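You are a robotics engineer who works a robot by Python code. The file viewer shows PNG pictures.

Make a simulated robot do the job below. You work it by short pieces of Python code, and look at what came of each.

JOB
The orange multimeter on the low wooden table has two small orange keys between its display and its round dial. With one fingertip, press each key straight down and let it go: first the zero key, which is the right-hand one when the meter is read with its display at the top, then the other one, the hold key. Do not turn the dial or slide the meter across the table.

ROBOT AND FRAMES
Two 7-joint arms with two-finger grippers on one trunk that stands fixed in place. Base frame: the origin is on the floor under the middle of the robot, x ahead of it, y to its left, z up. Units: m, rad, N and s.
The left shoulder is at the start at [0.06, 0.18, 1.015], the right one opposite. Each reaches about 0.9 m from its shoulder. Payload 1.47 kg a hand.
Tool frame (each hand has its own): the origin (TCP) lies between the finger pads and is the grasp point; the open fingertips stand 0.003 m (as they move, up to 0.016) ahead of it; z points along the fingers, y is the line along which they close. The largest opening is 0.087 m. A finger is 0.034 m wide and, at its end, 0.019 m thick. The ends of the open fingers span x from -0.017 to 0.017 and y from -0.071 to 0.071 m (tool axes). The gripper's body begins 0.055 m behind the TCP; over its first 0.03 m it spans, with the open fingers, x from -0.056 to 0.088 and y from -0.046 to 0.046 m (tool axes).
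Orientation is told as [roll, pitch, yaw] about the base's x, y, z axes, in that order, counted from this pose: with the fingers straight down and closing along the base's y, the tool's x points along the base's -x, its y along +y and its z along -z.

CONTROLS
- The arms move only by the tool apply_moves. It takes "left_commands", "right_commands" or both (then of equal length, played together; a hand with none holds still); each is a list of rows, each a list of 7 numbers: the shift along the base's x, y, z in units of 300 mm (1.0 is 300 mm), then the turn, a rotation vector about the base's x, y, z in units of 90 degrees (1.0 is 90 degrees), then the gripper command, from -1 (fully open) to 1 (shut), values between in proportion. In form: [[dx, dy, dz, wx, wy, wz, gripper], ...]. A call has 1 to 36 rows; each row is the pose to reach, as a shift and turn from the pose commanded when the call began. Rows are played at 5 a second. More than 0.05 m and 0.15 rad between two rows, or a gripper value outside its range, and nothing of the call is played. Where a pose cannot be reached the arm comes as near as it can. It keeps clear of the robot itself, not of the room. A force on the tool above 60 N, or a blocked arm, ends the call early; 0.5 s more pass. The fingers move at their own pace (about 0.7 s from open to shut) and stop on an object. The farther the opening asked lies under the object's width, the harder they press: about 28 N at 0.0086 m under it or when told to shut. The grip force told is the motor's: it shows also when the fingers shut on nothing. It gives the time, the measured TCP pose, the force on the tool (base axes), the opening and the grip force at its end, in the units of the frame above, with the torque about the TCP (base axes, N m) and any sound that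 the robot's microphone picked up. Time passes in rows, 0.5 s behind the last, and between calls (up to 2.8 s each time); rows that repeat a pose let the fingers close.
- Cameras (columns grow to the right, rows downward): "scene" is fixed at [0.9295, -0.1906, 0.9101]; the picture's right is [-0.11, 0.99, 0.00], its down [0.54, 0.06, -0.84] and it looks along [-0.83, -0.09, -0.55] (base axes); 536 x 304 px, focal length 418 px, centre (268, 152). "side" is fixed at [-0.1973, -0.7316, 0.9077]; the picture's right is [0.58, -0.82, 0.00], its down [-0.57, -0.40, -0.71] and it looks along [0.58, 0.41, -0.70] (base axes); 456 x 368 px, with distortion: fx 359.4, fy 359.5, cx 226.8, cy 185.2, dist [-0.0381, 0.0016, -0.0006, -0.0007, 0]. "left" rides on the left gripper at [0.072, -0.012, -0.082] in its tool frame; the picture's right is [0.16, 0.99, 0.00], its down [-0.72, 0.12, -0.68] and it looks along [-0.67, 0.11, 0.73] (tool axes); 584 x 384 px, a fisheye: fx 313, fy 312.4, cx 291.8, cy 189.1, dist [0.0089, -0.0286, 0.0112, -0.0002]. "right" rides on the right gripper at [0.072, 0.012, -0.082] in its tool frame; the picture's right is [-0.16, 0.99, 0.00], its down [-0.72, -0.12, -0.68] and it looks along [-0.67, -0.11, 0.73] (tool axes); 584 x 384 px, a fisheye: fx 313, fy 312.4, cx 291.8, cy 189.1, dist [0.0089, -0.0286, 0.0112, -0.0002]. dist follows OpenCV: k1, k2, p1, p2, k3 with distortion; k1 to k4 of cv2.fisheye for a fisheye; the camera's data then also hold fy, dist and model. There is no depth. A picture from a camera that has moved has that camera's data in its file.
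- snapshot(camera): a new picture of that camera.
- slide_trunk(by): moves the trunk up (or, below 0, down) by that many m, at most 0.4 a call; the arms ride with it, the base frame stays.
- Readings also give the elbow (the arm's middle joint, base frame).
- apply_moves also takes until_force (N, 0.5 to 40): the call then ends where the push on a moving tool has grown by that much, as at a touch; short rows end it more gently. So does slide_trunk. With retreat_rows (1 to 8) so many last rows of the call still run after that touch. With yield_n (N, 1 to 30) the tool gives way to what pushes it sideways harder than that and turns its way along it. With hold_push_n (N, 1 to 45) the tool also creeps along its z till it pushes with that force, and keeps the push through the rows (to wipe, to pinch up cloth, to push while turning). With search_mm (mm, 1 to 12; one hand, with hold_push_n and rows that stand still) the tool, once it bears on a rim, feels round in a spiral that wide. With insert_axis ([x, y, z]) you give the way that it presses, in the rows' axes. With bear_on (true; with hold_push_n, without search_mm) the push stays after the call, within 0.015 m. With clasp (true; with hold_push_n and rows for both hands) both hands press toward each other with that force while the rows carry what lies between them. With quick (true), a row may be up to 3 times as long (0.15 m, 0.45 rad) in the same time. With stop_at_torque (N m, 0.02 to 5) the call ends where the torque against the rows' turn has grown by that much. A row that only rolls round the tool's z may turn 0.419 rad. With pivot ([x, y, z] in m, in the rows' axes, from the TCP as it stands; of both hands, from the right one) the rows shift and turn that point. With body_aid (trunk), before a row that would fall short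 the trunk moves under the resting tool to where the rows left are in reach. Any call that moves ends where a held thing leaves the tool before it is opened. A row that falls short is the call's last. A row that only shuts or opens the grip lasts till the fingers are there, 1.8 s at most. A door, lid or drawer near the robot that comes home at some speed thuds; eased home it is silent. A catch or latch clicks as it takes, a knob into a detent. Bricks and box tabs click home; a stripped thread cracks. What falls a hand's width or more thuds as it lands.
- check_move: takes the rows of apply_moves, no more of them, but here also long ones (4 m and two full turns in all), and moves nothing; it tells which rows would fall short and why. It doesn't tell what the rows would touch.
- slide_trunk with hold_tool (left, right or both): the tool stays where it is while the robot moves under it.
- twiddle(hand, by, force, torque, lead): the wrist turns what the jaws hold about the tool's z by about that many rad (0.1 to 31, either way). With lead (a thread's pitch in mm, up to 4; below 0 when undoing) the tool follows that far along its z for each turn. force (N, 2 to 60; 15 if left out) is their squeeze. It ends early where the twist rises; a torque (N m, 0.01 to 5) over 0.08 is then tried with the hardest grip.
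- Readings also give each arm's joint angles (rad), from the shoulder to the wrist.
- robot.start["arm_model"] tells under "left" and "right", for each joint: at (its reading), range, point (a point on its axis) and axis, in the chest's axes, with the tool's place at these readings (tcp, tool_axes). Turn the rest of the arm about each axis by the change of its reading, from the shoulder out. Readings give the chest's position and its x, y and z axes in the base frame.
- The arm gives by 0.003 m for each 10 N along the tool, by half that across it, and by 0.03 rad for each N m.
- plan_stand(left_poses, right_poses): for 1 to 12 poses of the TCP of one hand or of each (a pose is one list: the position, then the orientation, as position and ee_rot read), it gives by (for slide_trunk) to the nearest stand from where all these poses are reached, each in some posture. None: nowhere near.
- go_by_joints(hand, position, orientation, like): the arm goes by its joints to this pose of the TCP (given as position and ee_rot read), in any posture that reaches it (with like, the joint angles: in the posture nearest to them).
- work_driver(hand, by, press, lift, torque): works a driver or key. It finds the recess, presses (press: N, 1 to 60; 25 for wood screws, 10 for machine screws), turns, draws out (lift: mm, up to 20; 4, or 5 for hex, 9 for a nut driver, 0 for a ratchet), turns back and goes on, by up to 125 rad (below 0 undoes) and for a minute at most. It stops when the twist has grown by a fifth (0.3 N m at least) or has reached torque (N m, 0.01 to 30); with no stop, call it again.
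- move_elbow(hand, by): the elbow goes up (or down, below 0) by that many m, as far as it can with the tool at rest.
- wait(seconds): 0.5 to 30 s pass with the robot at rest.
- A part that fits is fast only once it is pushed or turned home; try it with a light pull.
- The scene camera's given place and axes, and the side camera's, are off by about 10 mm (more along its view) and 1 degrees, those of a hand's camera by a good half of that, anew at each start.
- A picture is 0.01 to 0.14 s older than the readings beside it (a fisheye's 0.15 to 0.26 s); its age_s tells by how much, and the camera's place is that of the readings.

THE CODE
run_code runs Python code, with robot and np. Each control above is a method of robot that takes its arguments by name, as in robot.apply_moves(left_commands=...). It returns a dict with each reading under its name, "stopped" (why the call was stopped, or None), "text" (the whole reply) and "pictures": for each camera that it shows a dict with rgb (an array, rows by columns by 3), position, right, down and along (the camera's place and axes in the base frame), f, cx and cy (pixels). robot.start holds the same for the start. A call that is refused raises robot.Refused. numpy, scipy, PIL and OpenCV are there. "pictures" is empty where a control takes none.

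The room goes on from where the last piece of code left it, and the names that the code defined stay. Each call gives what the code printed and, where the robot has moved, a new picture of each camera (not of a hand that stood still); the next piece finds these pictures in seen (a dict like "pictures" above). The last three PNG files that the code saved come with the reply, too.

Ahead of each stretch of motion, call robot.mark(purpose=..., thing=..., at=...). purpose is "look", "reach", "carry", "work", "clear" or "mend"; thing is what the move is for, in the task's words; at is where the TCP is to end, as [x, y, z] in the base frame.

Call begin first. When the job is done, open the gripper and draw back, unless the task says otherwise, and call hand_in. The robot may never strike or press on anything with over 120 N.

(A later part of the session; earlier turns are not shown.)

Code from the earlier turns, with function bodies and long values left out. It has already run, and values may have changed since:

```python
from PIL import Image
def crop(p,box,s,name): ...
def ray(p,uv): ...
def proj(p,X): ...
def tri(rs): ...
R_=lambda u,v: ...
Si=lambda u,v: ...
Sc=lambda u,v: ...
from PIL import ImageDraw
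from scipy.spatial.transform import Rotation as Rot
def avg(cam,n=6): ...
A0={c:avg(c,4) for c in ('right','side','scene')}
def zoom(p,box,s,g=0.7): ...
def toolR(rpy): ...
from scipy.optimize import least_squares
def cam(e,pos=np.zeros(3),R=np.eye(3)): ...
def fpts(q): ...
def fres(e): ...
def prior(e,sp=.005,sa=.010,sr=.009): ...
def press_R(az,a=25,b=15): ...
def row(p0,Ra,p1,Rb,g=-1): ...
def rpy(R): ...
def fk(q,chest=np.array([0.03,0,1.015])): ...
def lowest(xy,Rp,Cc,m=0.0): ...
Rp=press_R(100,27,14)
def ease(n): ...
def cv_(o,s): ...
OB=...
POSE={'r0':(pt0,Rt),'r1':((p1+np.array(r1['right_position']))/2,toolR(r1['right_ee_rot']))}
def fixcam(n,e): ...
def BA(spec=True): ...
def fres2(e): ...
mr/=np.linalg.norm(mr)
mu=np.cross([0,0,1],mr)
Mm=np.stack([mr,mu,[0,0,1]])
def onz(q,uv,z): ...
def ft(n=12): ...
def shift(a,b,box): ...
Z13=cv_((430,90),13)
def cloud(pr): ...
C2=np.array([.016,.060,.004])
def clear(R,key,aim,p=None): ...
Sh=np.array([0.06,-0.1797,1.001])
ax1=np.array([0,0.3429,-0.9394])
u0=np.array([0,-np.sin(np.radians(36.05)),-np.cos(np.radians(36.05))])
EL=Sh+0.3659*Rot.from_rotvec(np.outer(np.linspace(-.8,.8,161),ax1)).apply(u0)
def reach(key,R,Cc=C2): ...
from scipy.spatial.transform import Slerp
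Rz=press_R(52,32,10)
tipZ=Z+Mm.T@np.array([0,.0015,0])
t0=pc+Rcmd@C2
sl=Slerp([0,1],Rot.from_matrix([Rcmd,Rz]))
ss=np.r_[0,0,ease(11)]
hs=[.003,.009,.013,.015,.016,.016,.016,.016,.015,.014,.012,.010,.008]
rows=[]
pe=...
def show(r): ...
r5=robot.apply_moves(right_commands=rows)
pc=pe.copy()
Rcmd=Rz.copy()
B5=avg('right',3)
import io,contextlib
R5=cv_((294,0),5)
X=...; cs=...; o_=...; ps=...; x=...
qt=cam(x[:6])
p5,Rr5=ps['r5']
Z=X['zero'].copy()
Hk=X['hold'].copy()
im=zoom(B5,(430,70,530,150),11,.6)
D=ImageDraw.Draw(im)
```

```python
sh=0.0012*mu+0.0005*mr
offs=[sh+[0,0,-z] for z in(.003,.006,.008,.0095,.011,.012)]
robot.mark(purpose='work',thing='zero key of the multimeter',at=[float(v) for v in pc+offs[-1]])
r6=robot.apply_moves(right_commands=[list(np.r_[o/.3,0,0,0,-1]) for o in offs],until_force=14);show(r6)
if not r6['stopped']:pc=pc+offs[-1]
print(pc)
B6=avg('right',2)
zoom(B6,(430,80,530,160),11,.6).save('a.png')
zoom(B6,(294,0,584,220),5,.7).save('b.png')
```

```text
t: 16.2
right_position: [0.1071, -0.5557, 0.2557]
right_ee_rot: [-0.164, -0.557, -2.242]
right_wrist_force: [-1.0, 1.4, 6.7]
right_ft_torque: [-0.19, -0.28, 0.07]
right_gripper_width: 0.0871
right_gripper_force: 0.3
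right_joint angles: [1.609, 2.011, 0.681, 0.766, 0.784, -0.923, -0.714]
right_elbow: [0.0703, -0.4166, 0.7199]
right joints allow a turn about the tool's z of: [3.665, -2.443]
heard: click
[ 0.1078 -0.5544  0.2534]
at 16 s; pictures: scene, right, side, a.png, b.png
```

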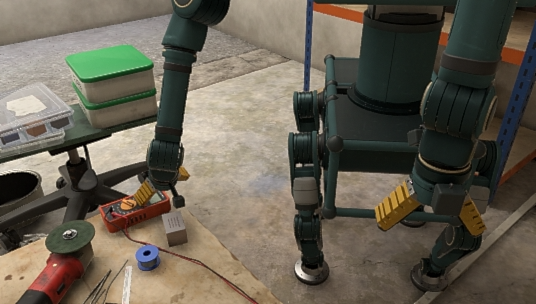

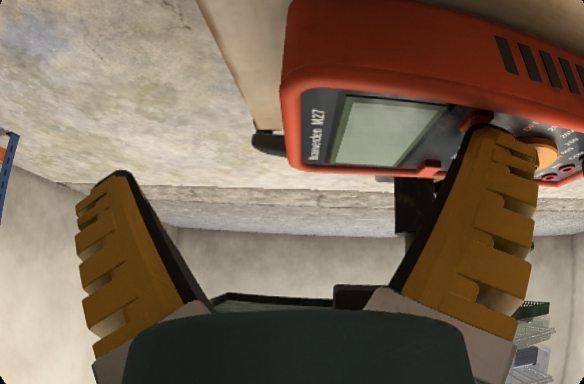

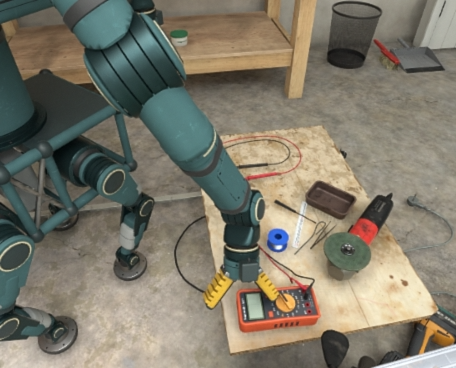

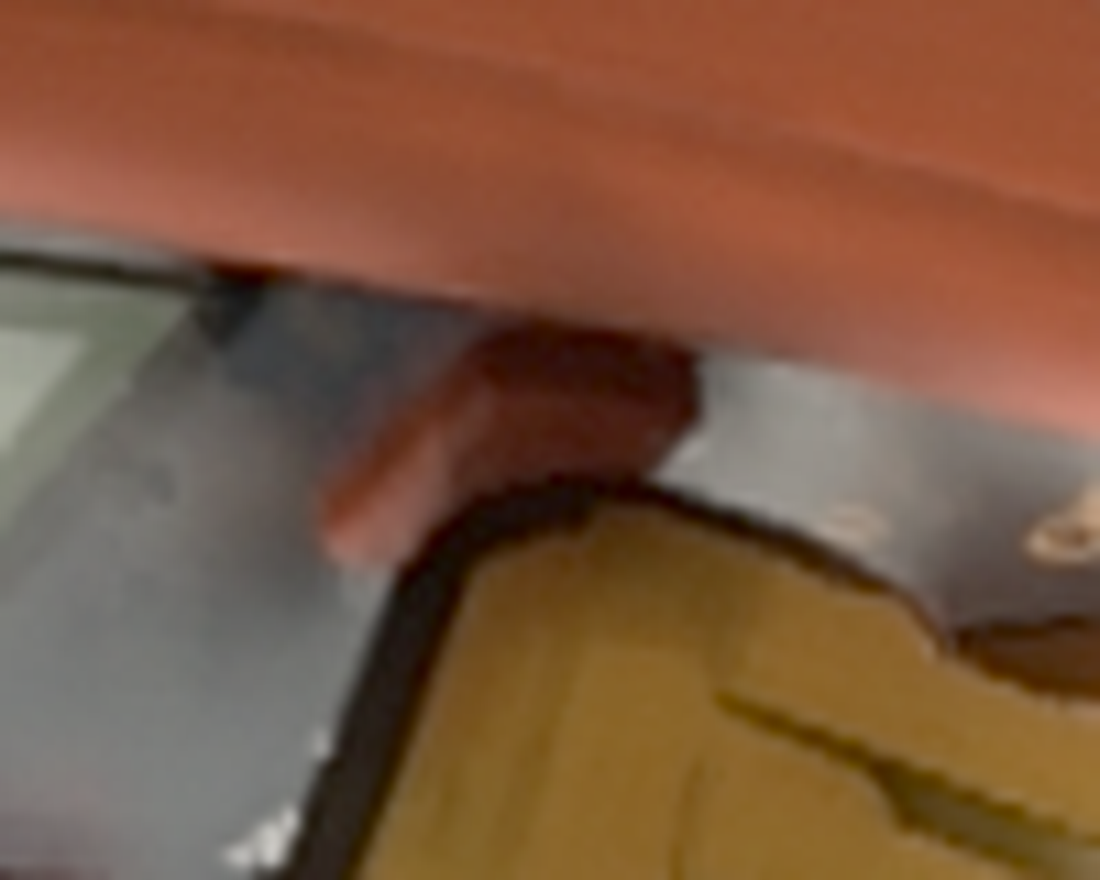

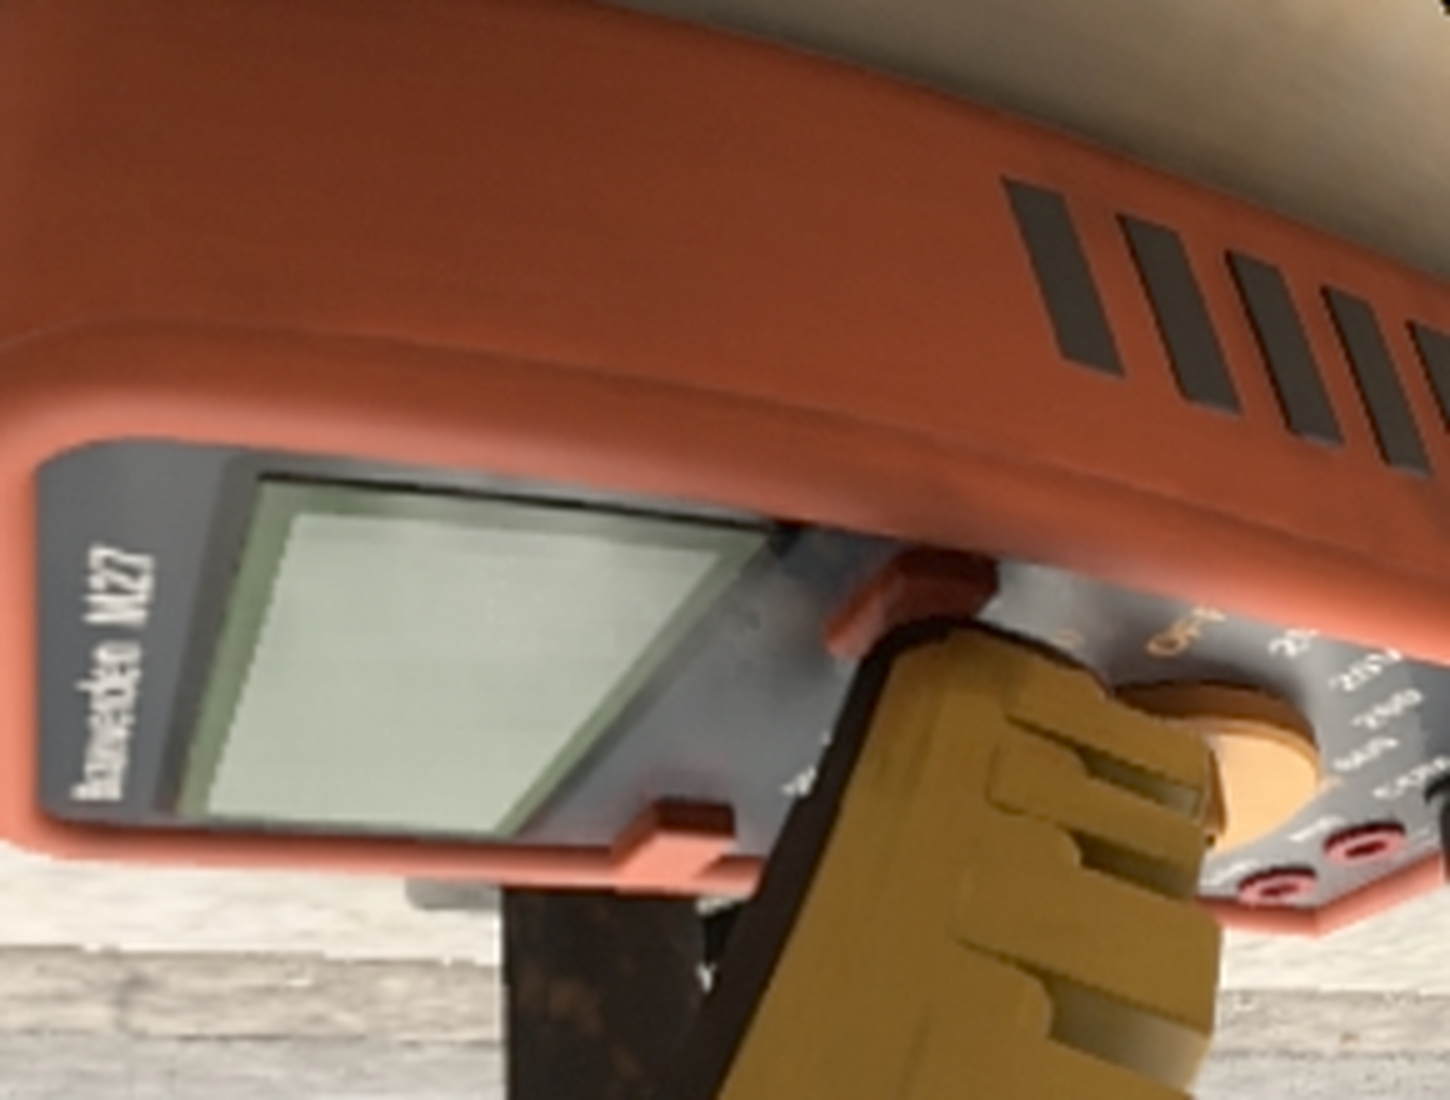

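```python
Rh=press_R(78,32,10)
tipH=Hk+Mm.T@np.array([0.0008,.0016,0])
print(clear(Rh,Hk,[.0008,.0016]),reach(Hk,Rh))
t0=pc+Rcmd@C2;zpress=t0[2];print(t0-Z)
sl=Slerp([0,1],Rot.from_matrix([Rcmd,Rh]))
ss=np.r_[0,0,ease(8)]
hs=[.002,.009,.013,.015,.015,.015,.014,.012,.009,.007]
rows=[]
for s,h in zip(ss,hs):
    R=sl(s).as_matrix();t=t0*(1-s)+tipH*s;t[2]=Z[2]+h;pe=t-R@C2;rows.append(row(pc,Rcmd,pe,R))
ck=robot.check_move(right_commands=rows+[row(pc,Rcmd,pe-[0,0,.016],Rh)])['text'];print(ck)
assert 'every row' in ck
robot.mark(purpose='reach',thing='hold key of the multimeter',at=[float(v) for v in pe])
r7=robot.apply_moves(right_commands=rows);show(r7);pc=pe.copy();Rcmd=Rh.copy();print(pc,rpy(Rh))
B7=avg('right',3)
zoom(B7,(294,0,584,220),5,.7).save('a.png')
```

```text
box: low[-0.5  5.4  1.2] dial 99 rim 6.9; vis: low[ 2.5 -0.7 -1.1] dial 99 rim 9.5; (np.float64(25.6), np.float64(0.344))
[-0.001   0.002  -0.0047]
every row is in reach
t: 18.6
right_position: [0.0646, -0.6089, 0.2652]
right_ee_rot: [-0.171, -0.56, -1.785]
right_wrist_force: [0.4, 0.2, 0.1]
right_ft_torque: [0.01, -0.02, 0.06]
right_gripper_width: 0.0871
right_gripper_force: 0.1
right_joint angles: [1.691, 1.904, 0.469, 0.848, 0.529, -0.686, -0.78]
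right_elbow: [0.0351, -0.4394, 0.7442]
right joints allow a turn about the tool's z of: [4.014, -3.491]
[ 0.0657 -0.6083  0.2651] [-0.1745 -0.5585 -1.7802]
at 19 s; pictures: scene, right, side, a.png
```

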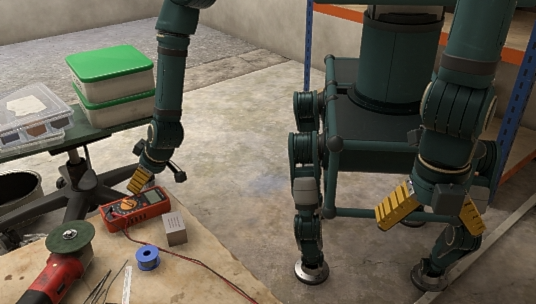

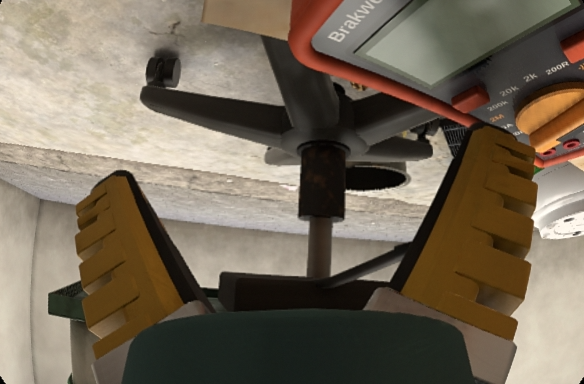

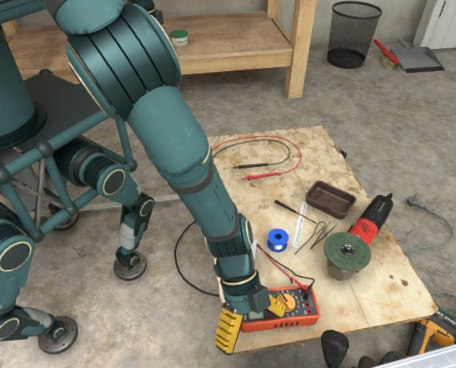

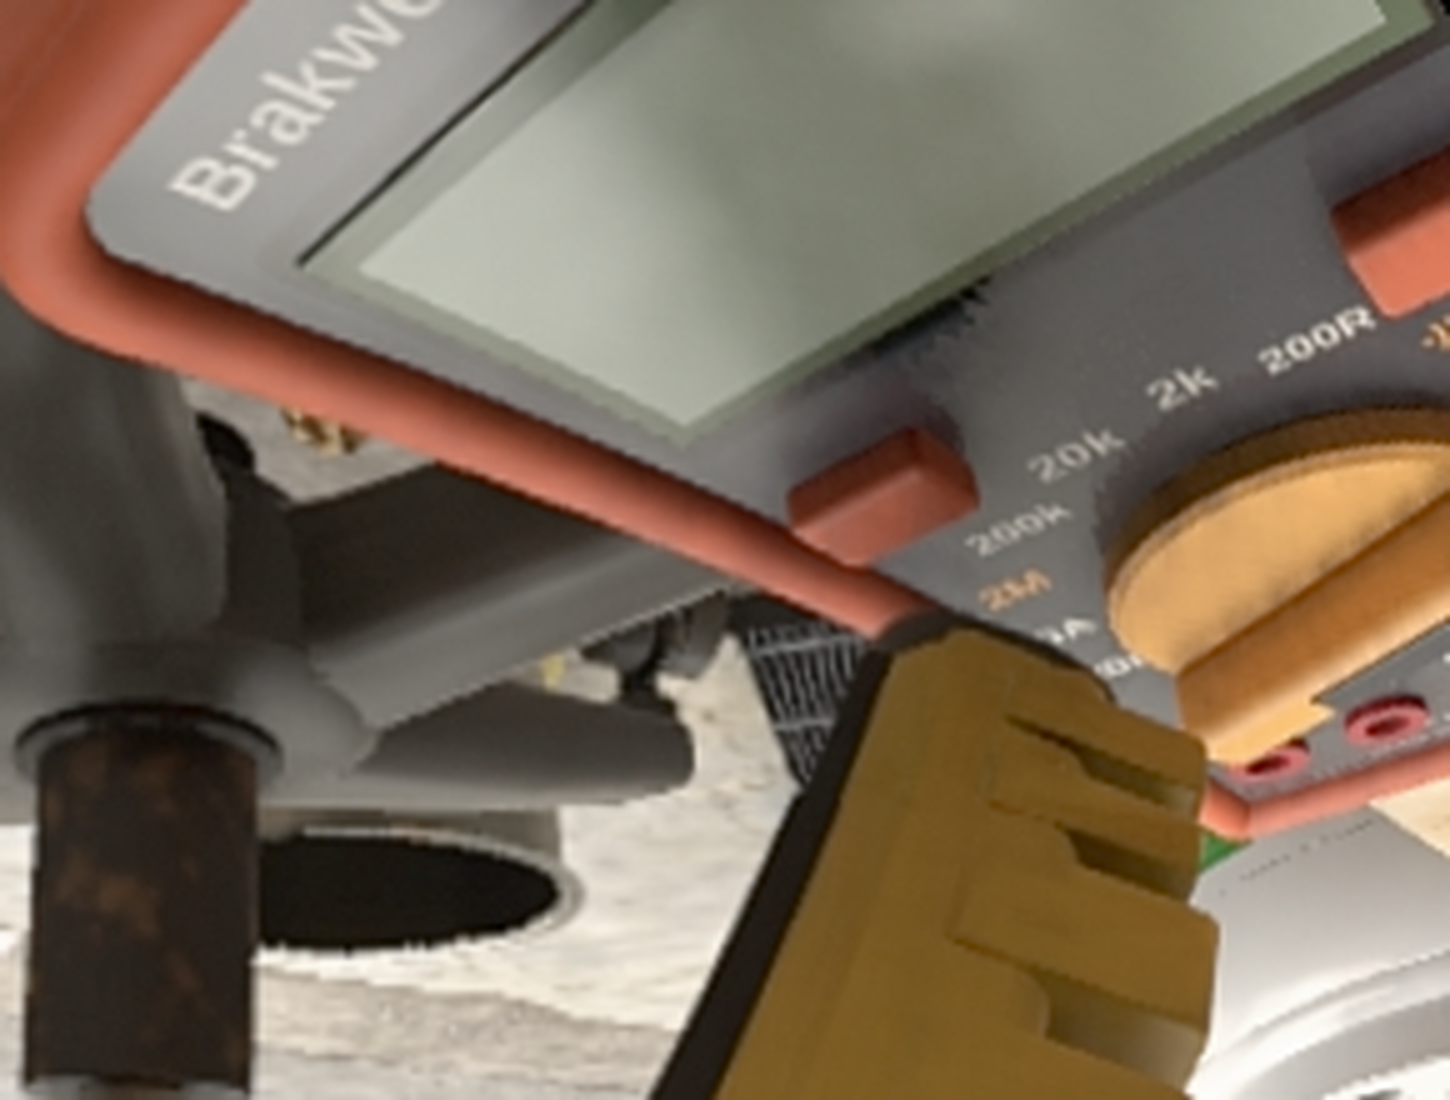

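```python
o7={'TL':R5(358,268),'BL':R5(686,428),'BR':R5(1386,19),'hold':R5(884,519),'2k':R5(1181,387),'20k':R5(1076,454),'200k':R5(1018,529),'2M':R5(1015,589),'s2':R5(1386,722)}
p7=(pc+np.array(r7['right_position']))/2;R7=toolR(r7['right_ee_rot'])
def pr(d):d=d/1000;return p7+d[:3],Rot.from_rotvec(d[3:]).as_matrix()@R7
f=least_squares(lambda d:np.r_[(proj(cam(x[:6],*pr(d)),np.array([X[k] for k in o7]))-np.array(list(o7.values()))).ravel()/.4,d/np.array([1,1,1,2,2,2])],np.ones(6)*.1)
print(f.x,np.std(f.fun));pp,RR=pr(f.x);print(clear(RR,Hk,None,pp))
```

```text
[ 0.0829 -0.2289  0.2407  1.2572  0.846   0.1237] 0.5036628214210568
box: low[-1.3  5.2  8.6] dial 99 rim 14.9; vis: low[ 1.7 -1.   6.4] dial 99 rim 14.9;
at 19 s; pictures: none, as the robot has not moved
```

```python
offs=[np.array([0,0,-z]) for z in(.003,.006,.008,.0095,.011,.0122)]
robot.mark(purpose='work',thing='hold key of the multimeter',at=[float(v) for v in pc+offs[-1]])
r8=robot.apply_moves(right_commands=[list(np.r_[o/.3,0,0,0,-1]) for o in offs],until_force=14);show(r8)
if not r8['stopped']:pc=pc+offs[-1]
B8=avg('right',2)
zoom(B8,(294,0,584,220),5,.7).save('a.png')
```

```text
t: 20.1
right_position: [0.0654, -0.6092, 0.2553]
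right_ee_rot: [-0.158, -0.561, -1.792]
right_wrist_force: [-1.3, 1.5, 8.7]
right_ft_torque: [-0.05, -0.51, 0.09]
right_gripper_width: 0.0869
right_gripper_force: 0.5
right_joint angles: [1.676, 1.946, 0.469, 0.766, 0.536, -0.644, -0.785]
right_elbow: [0.0433, -0.4302, 0.735]
right joints allow a turn about the tool's z of: [4.014, -3.142]
heard: click
at 20 s; pictures: scene, right, side, a.png
```

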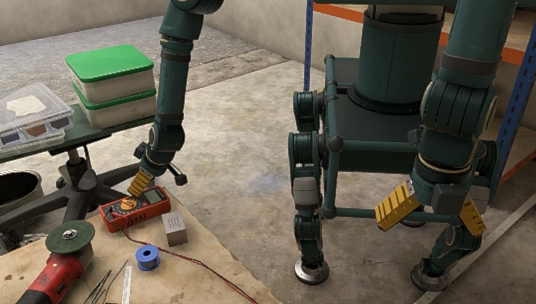

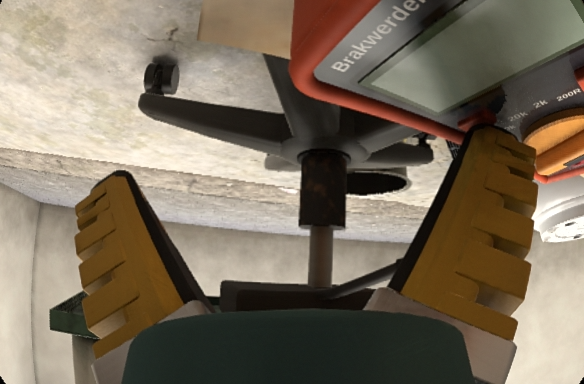

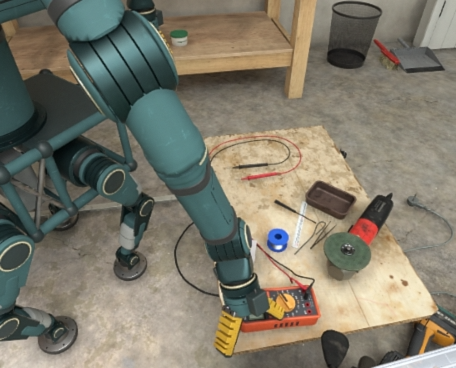

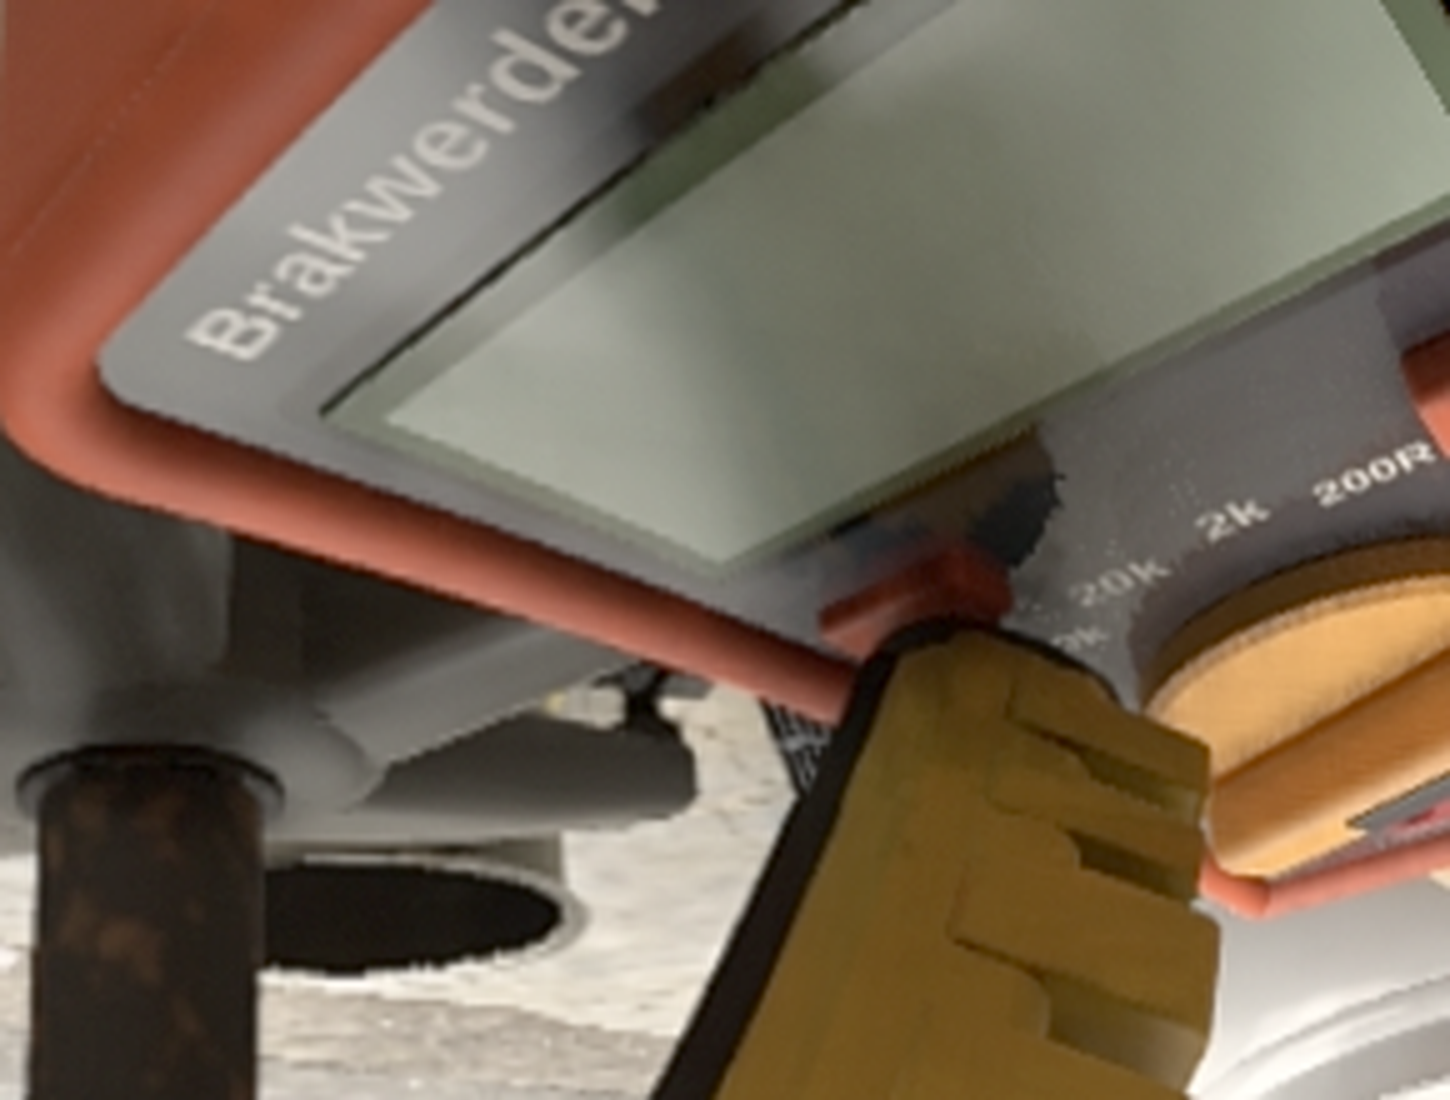

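```python
zs=[.006,.015,.03,.055,.085,.115,.14,.155,.16]
offs=[np.array([0,.05*max(0,z-.03)/.13,z]) for z in zs]
robot.mark(purpose='clear',thing='hold key of the multimeter',at=[float(v) for v in pc+offs[-1]])
r9=robot.apply_moves(right_commands=[list(np.r_[o/.3,0,0,0,-1]) for o in offs]);show(r9)
E={c:avg(c,4) for c in('side','scene','right')}
for n,c,box,s in(('a.png','side',(225,270,330,340),8),('b.png','scene',(95,180,195,250),8)):
    a,b=zoom(A0[c],box,s,.9),zoom(E[c],box,s,.9);im=Image.new('RGB',(a.width,a.height*2));im.paste(a,(0,0));im.paste(b,(0,a.height));im.save(n)
print(shift(A0['side'],E['side'],(240,290,322,333)),shift(A0['scene'],E['scene'],(100,186,172,232)))
```

```text
t: 22.2
right_position: [0.0647, -0.5594, 0.4136]
right_ee_rot: [-0.17, -0.559, -1.785]
right_wrist_force: [-0.6, -0.7, 0.0]
right_ft_torque: [0.01, 0.0, 0.0]
right_gripper_width: 0.0869
right_gripper_force: 0.0
right_joint angles: [1.868, 1.494, 0.492, 1.7, 0.429, -1.075, -0.597]
right_elbow: [-0.0283, -0.5121, 0.8749]
right joints allow a turn about the tool's z of: [4.189, -5.061]
(0.996, array([ 0.0058, -0.001 ], dtype=float32)) (0.997, array([0.0328, 0.0197], dtype=float32))
at 22 s; pictures: scene, right, side, a.png, b.png
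```

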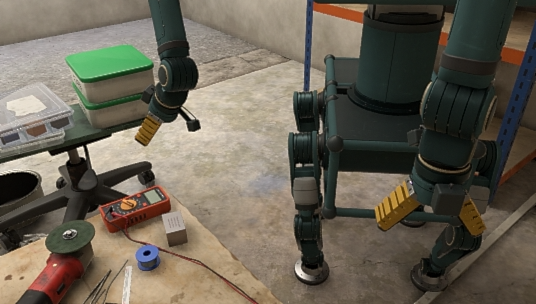

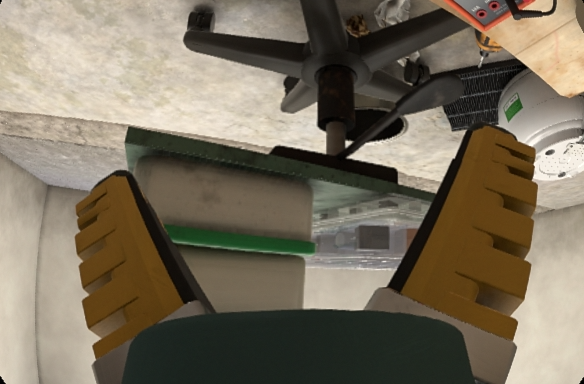

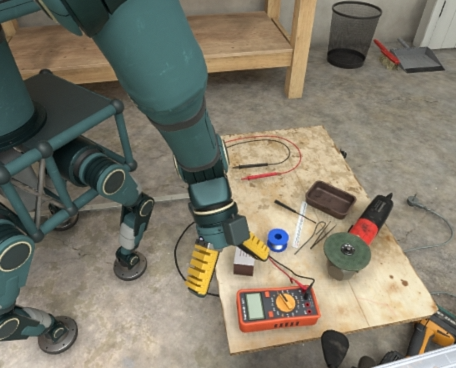

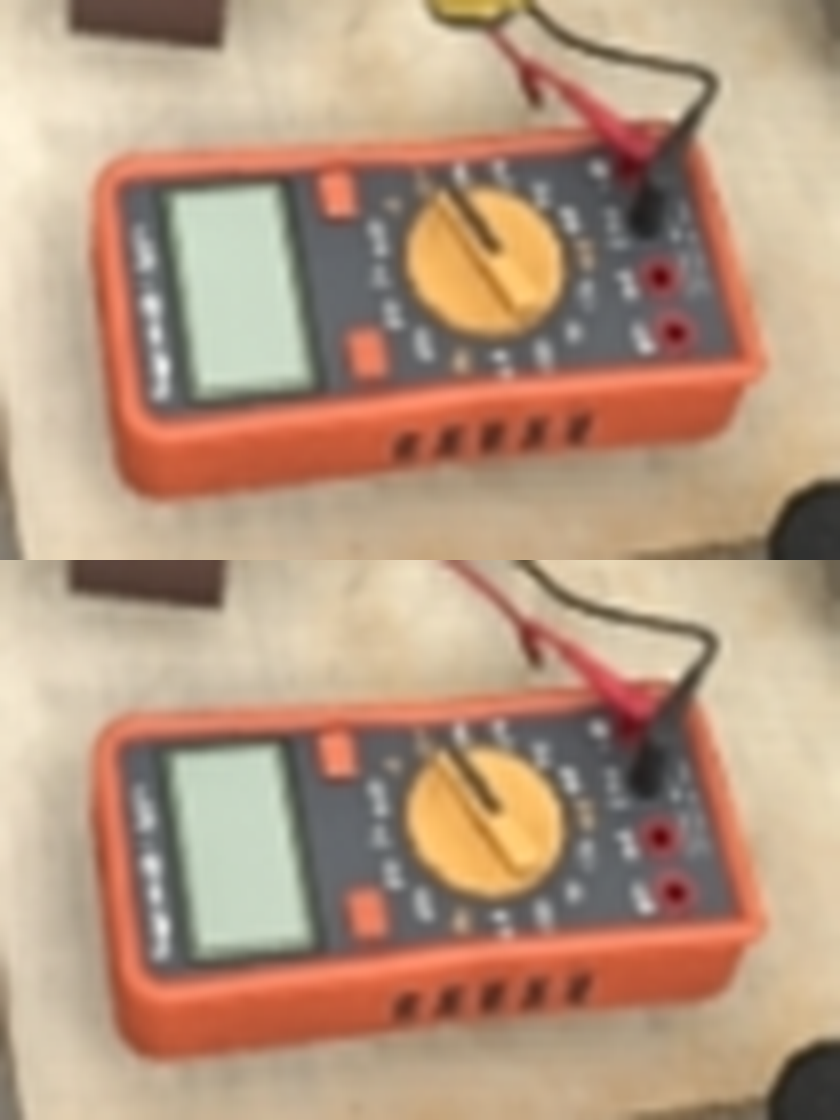

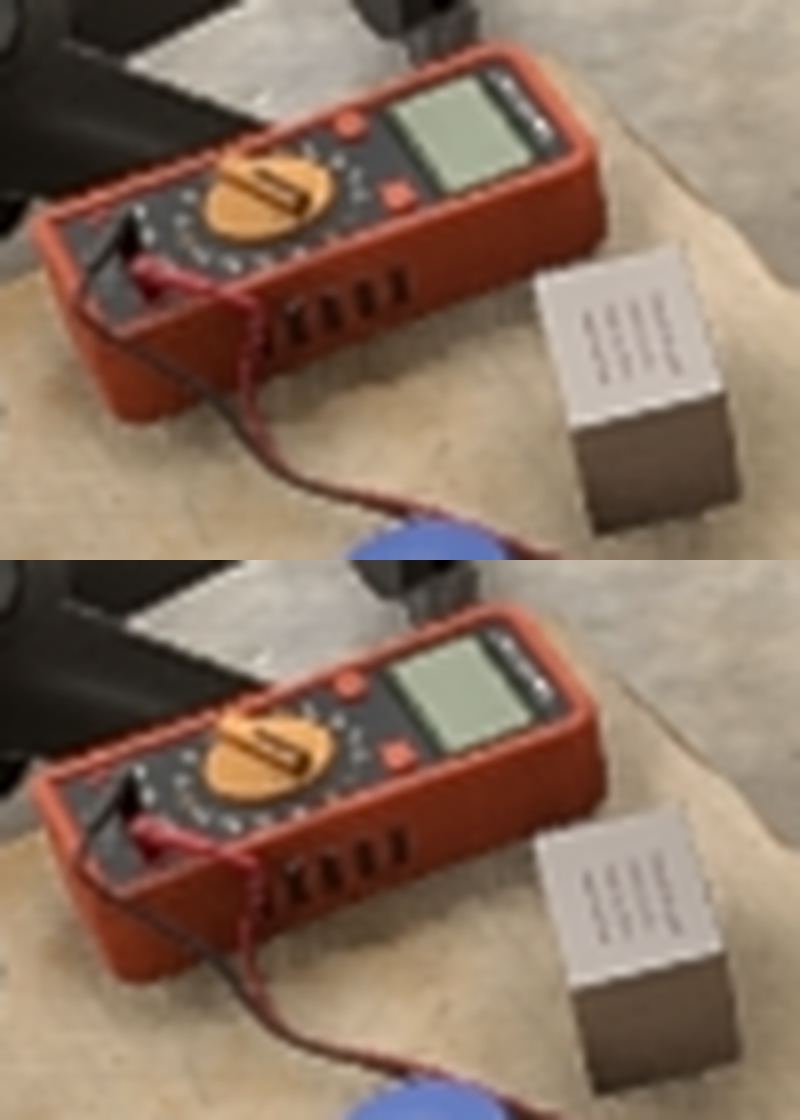

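Request:
hand_in()

```text
Handed in.
```

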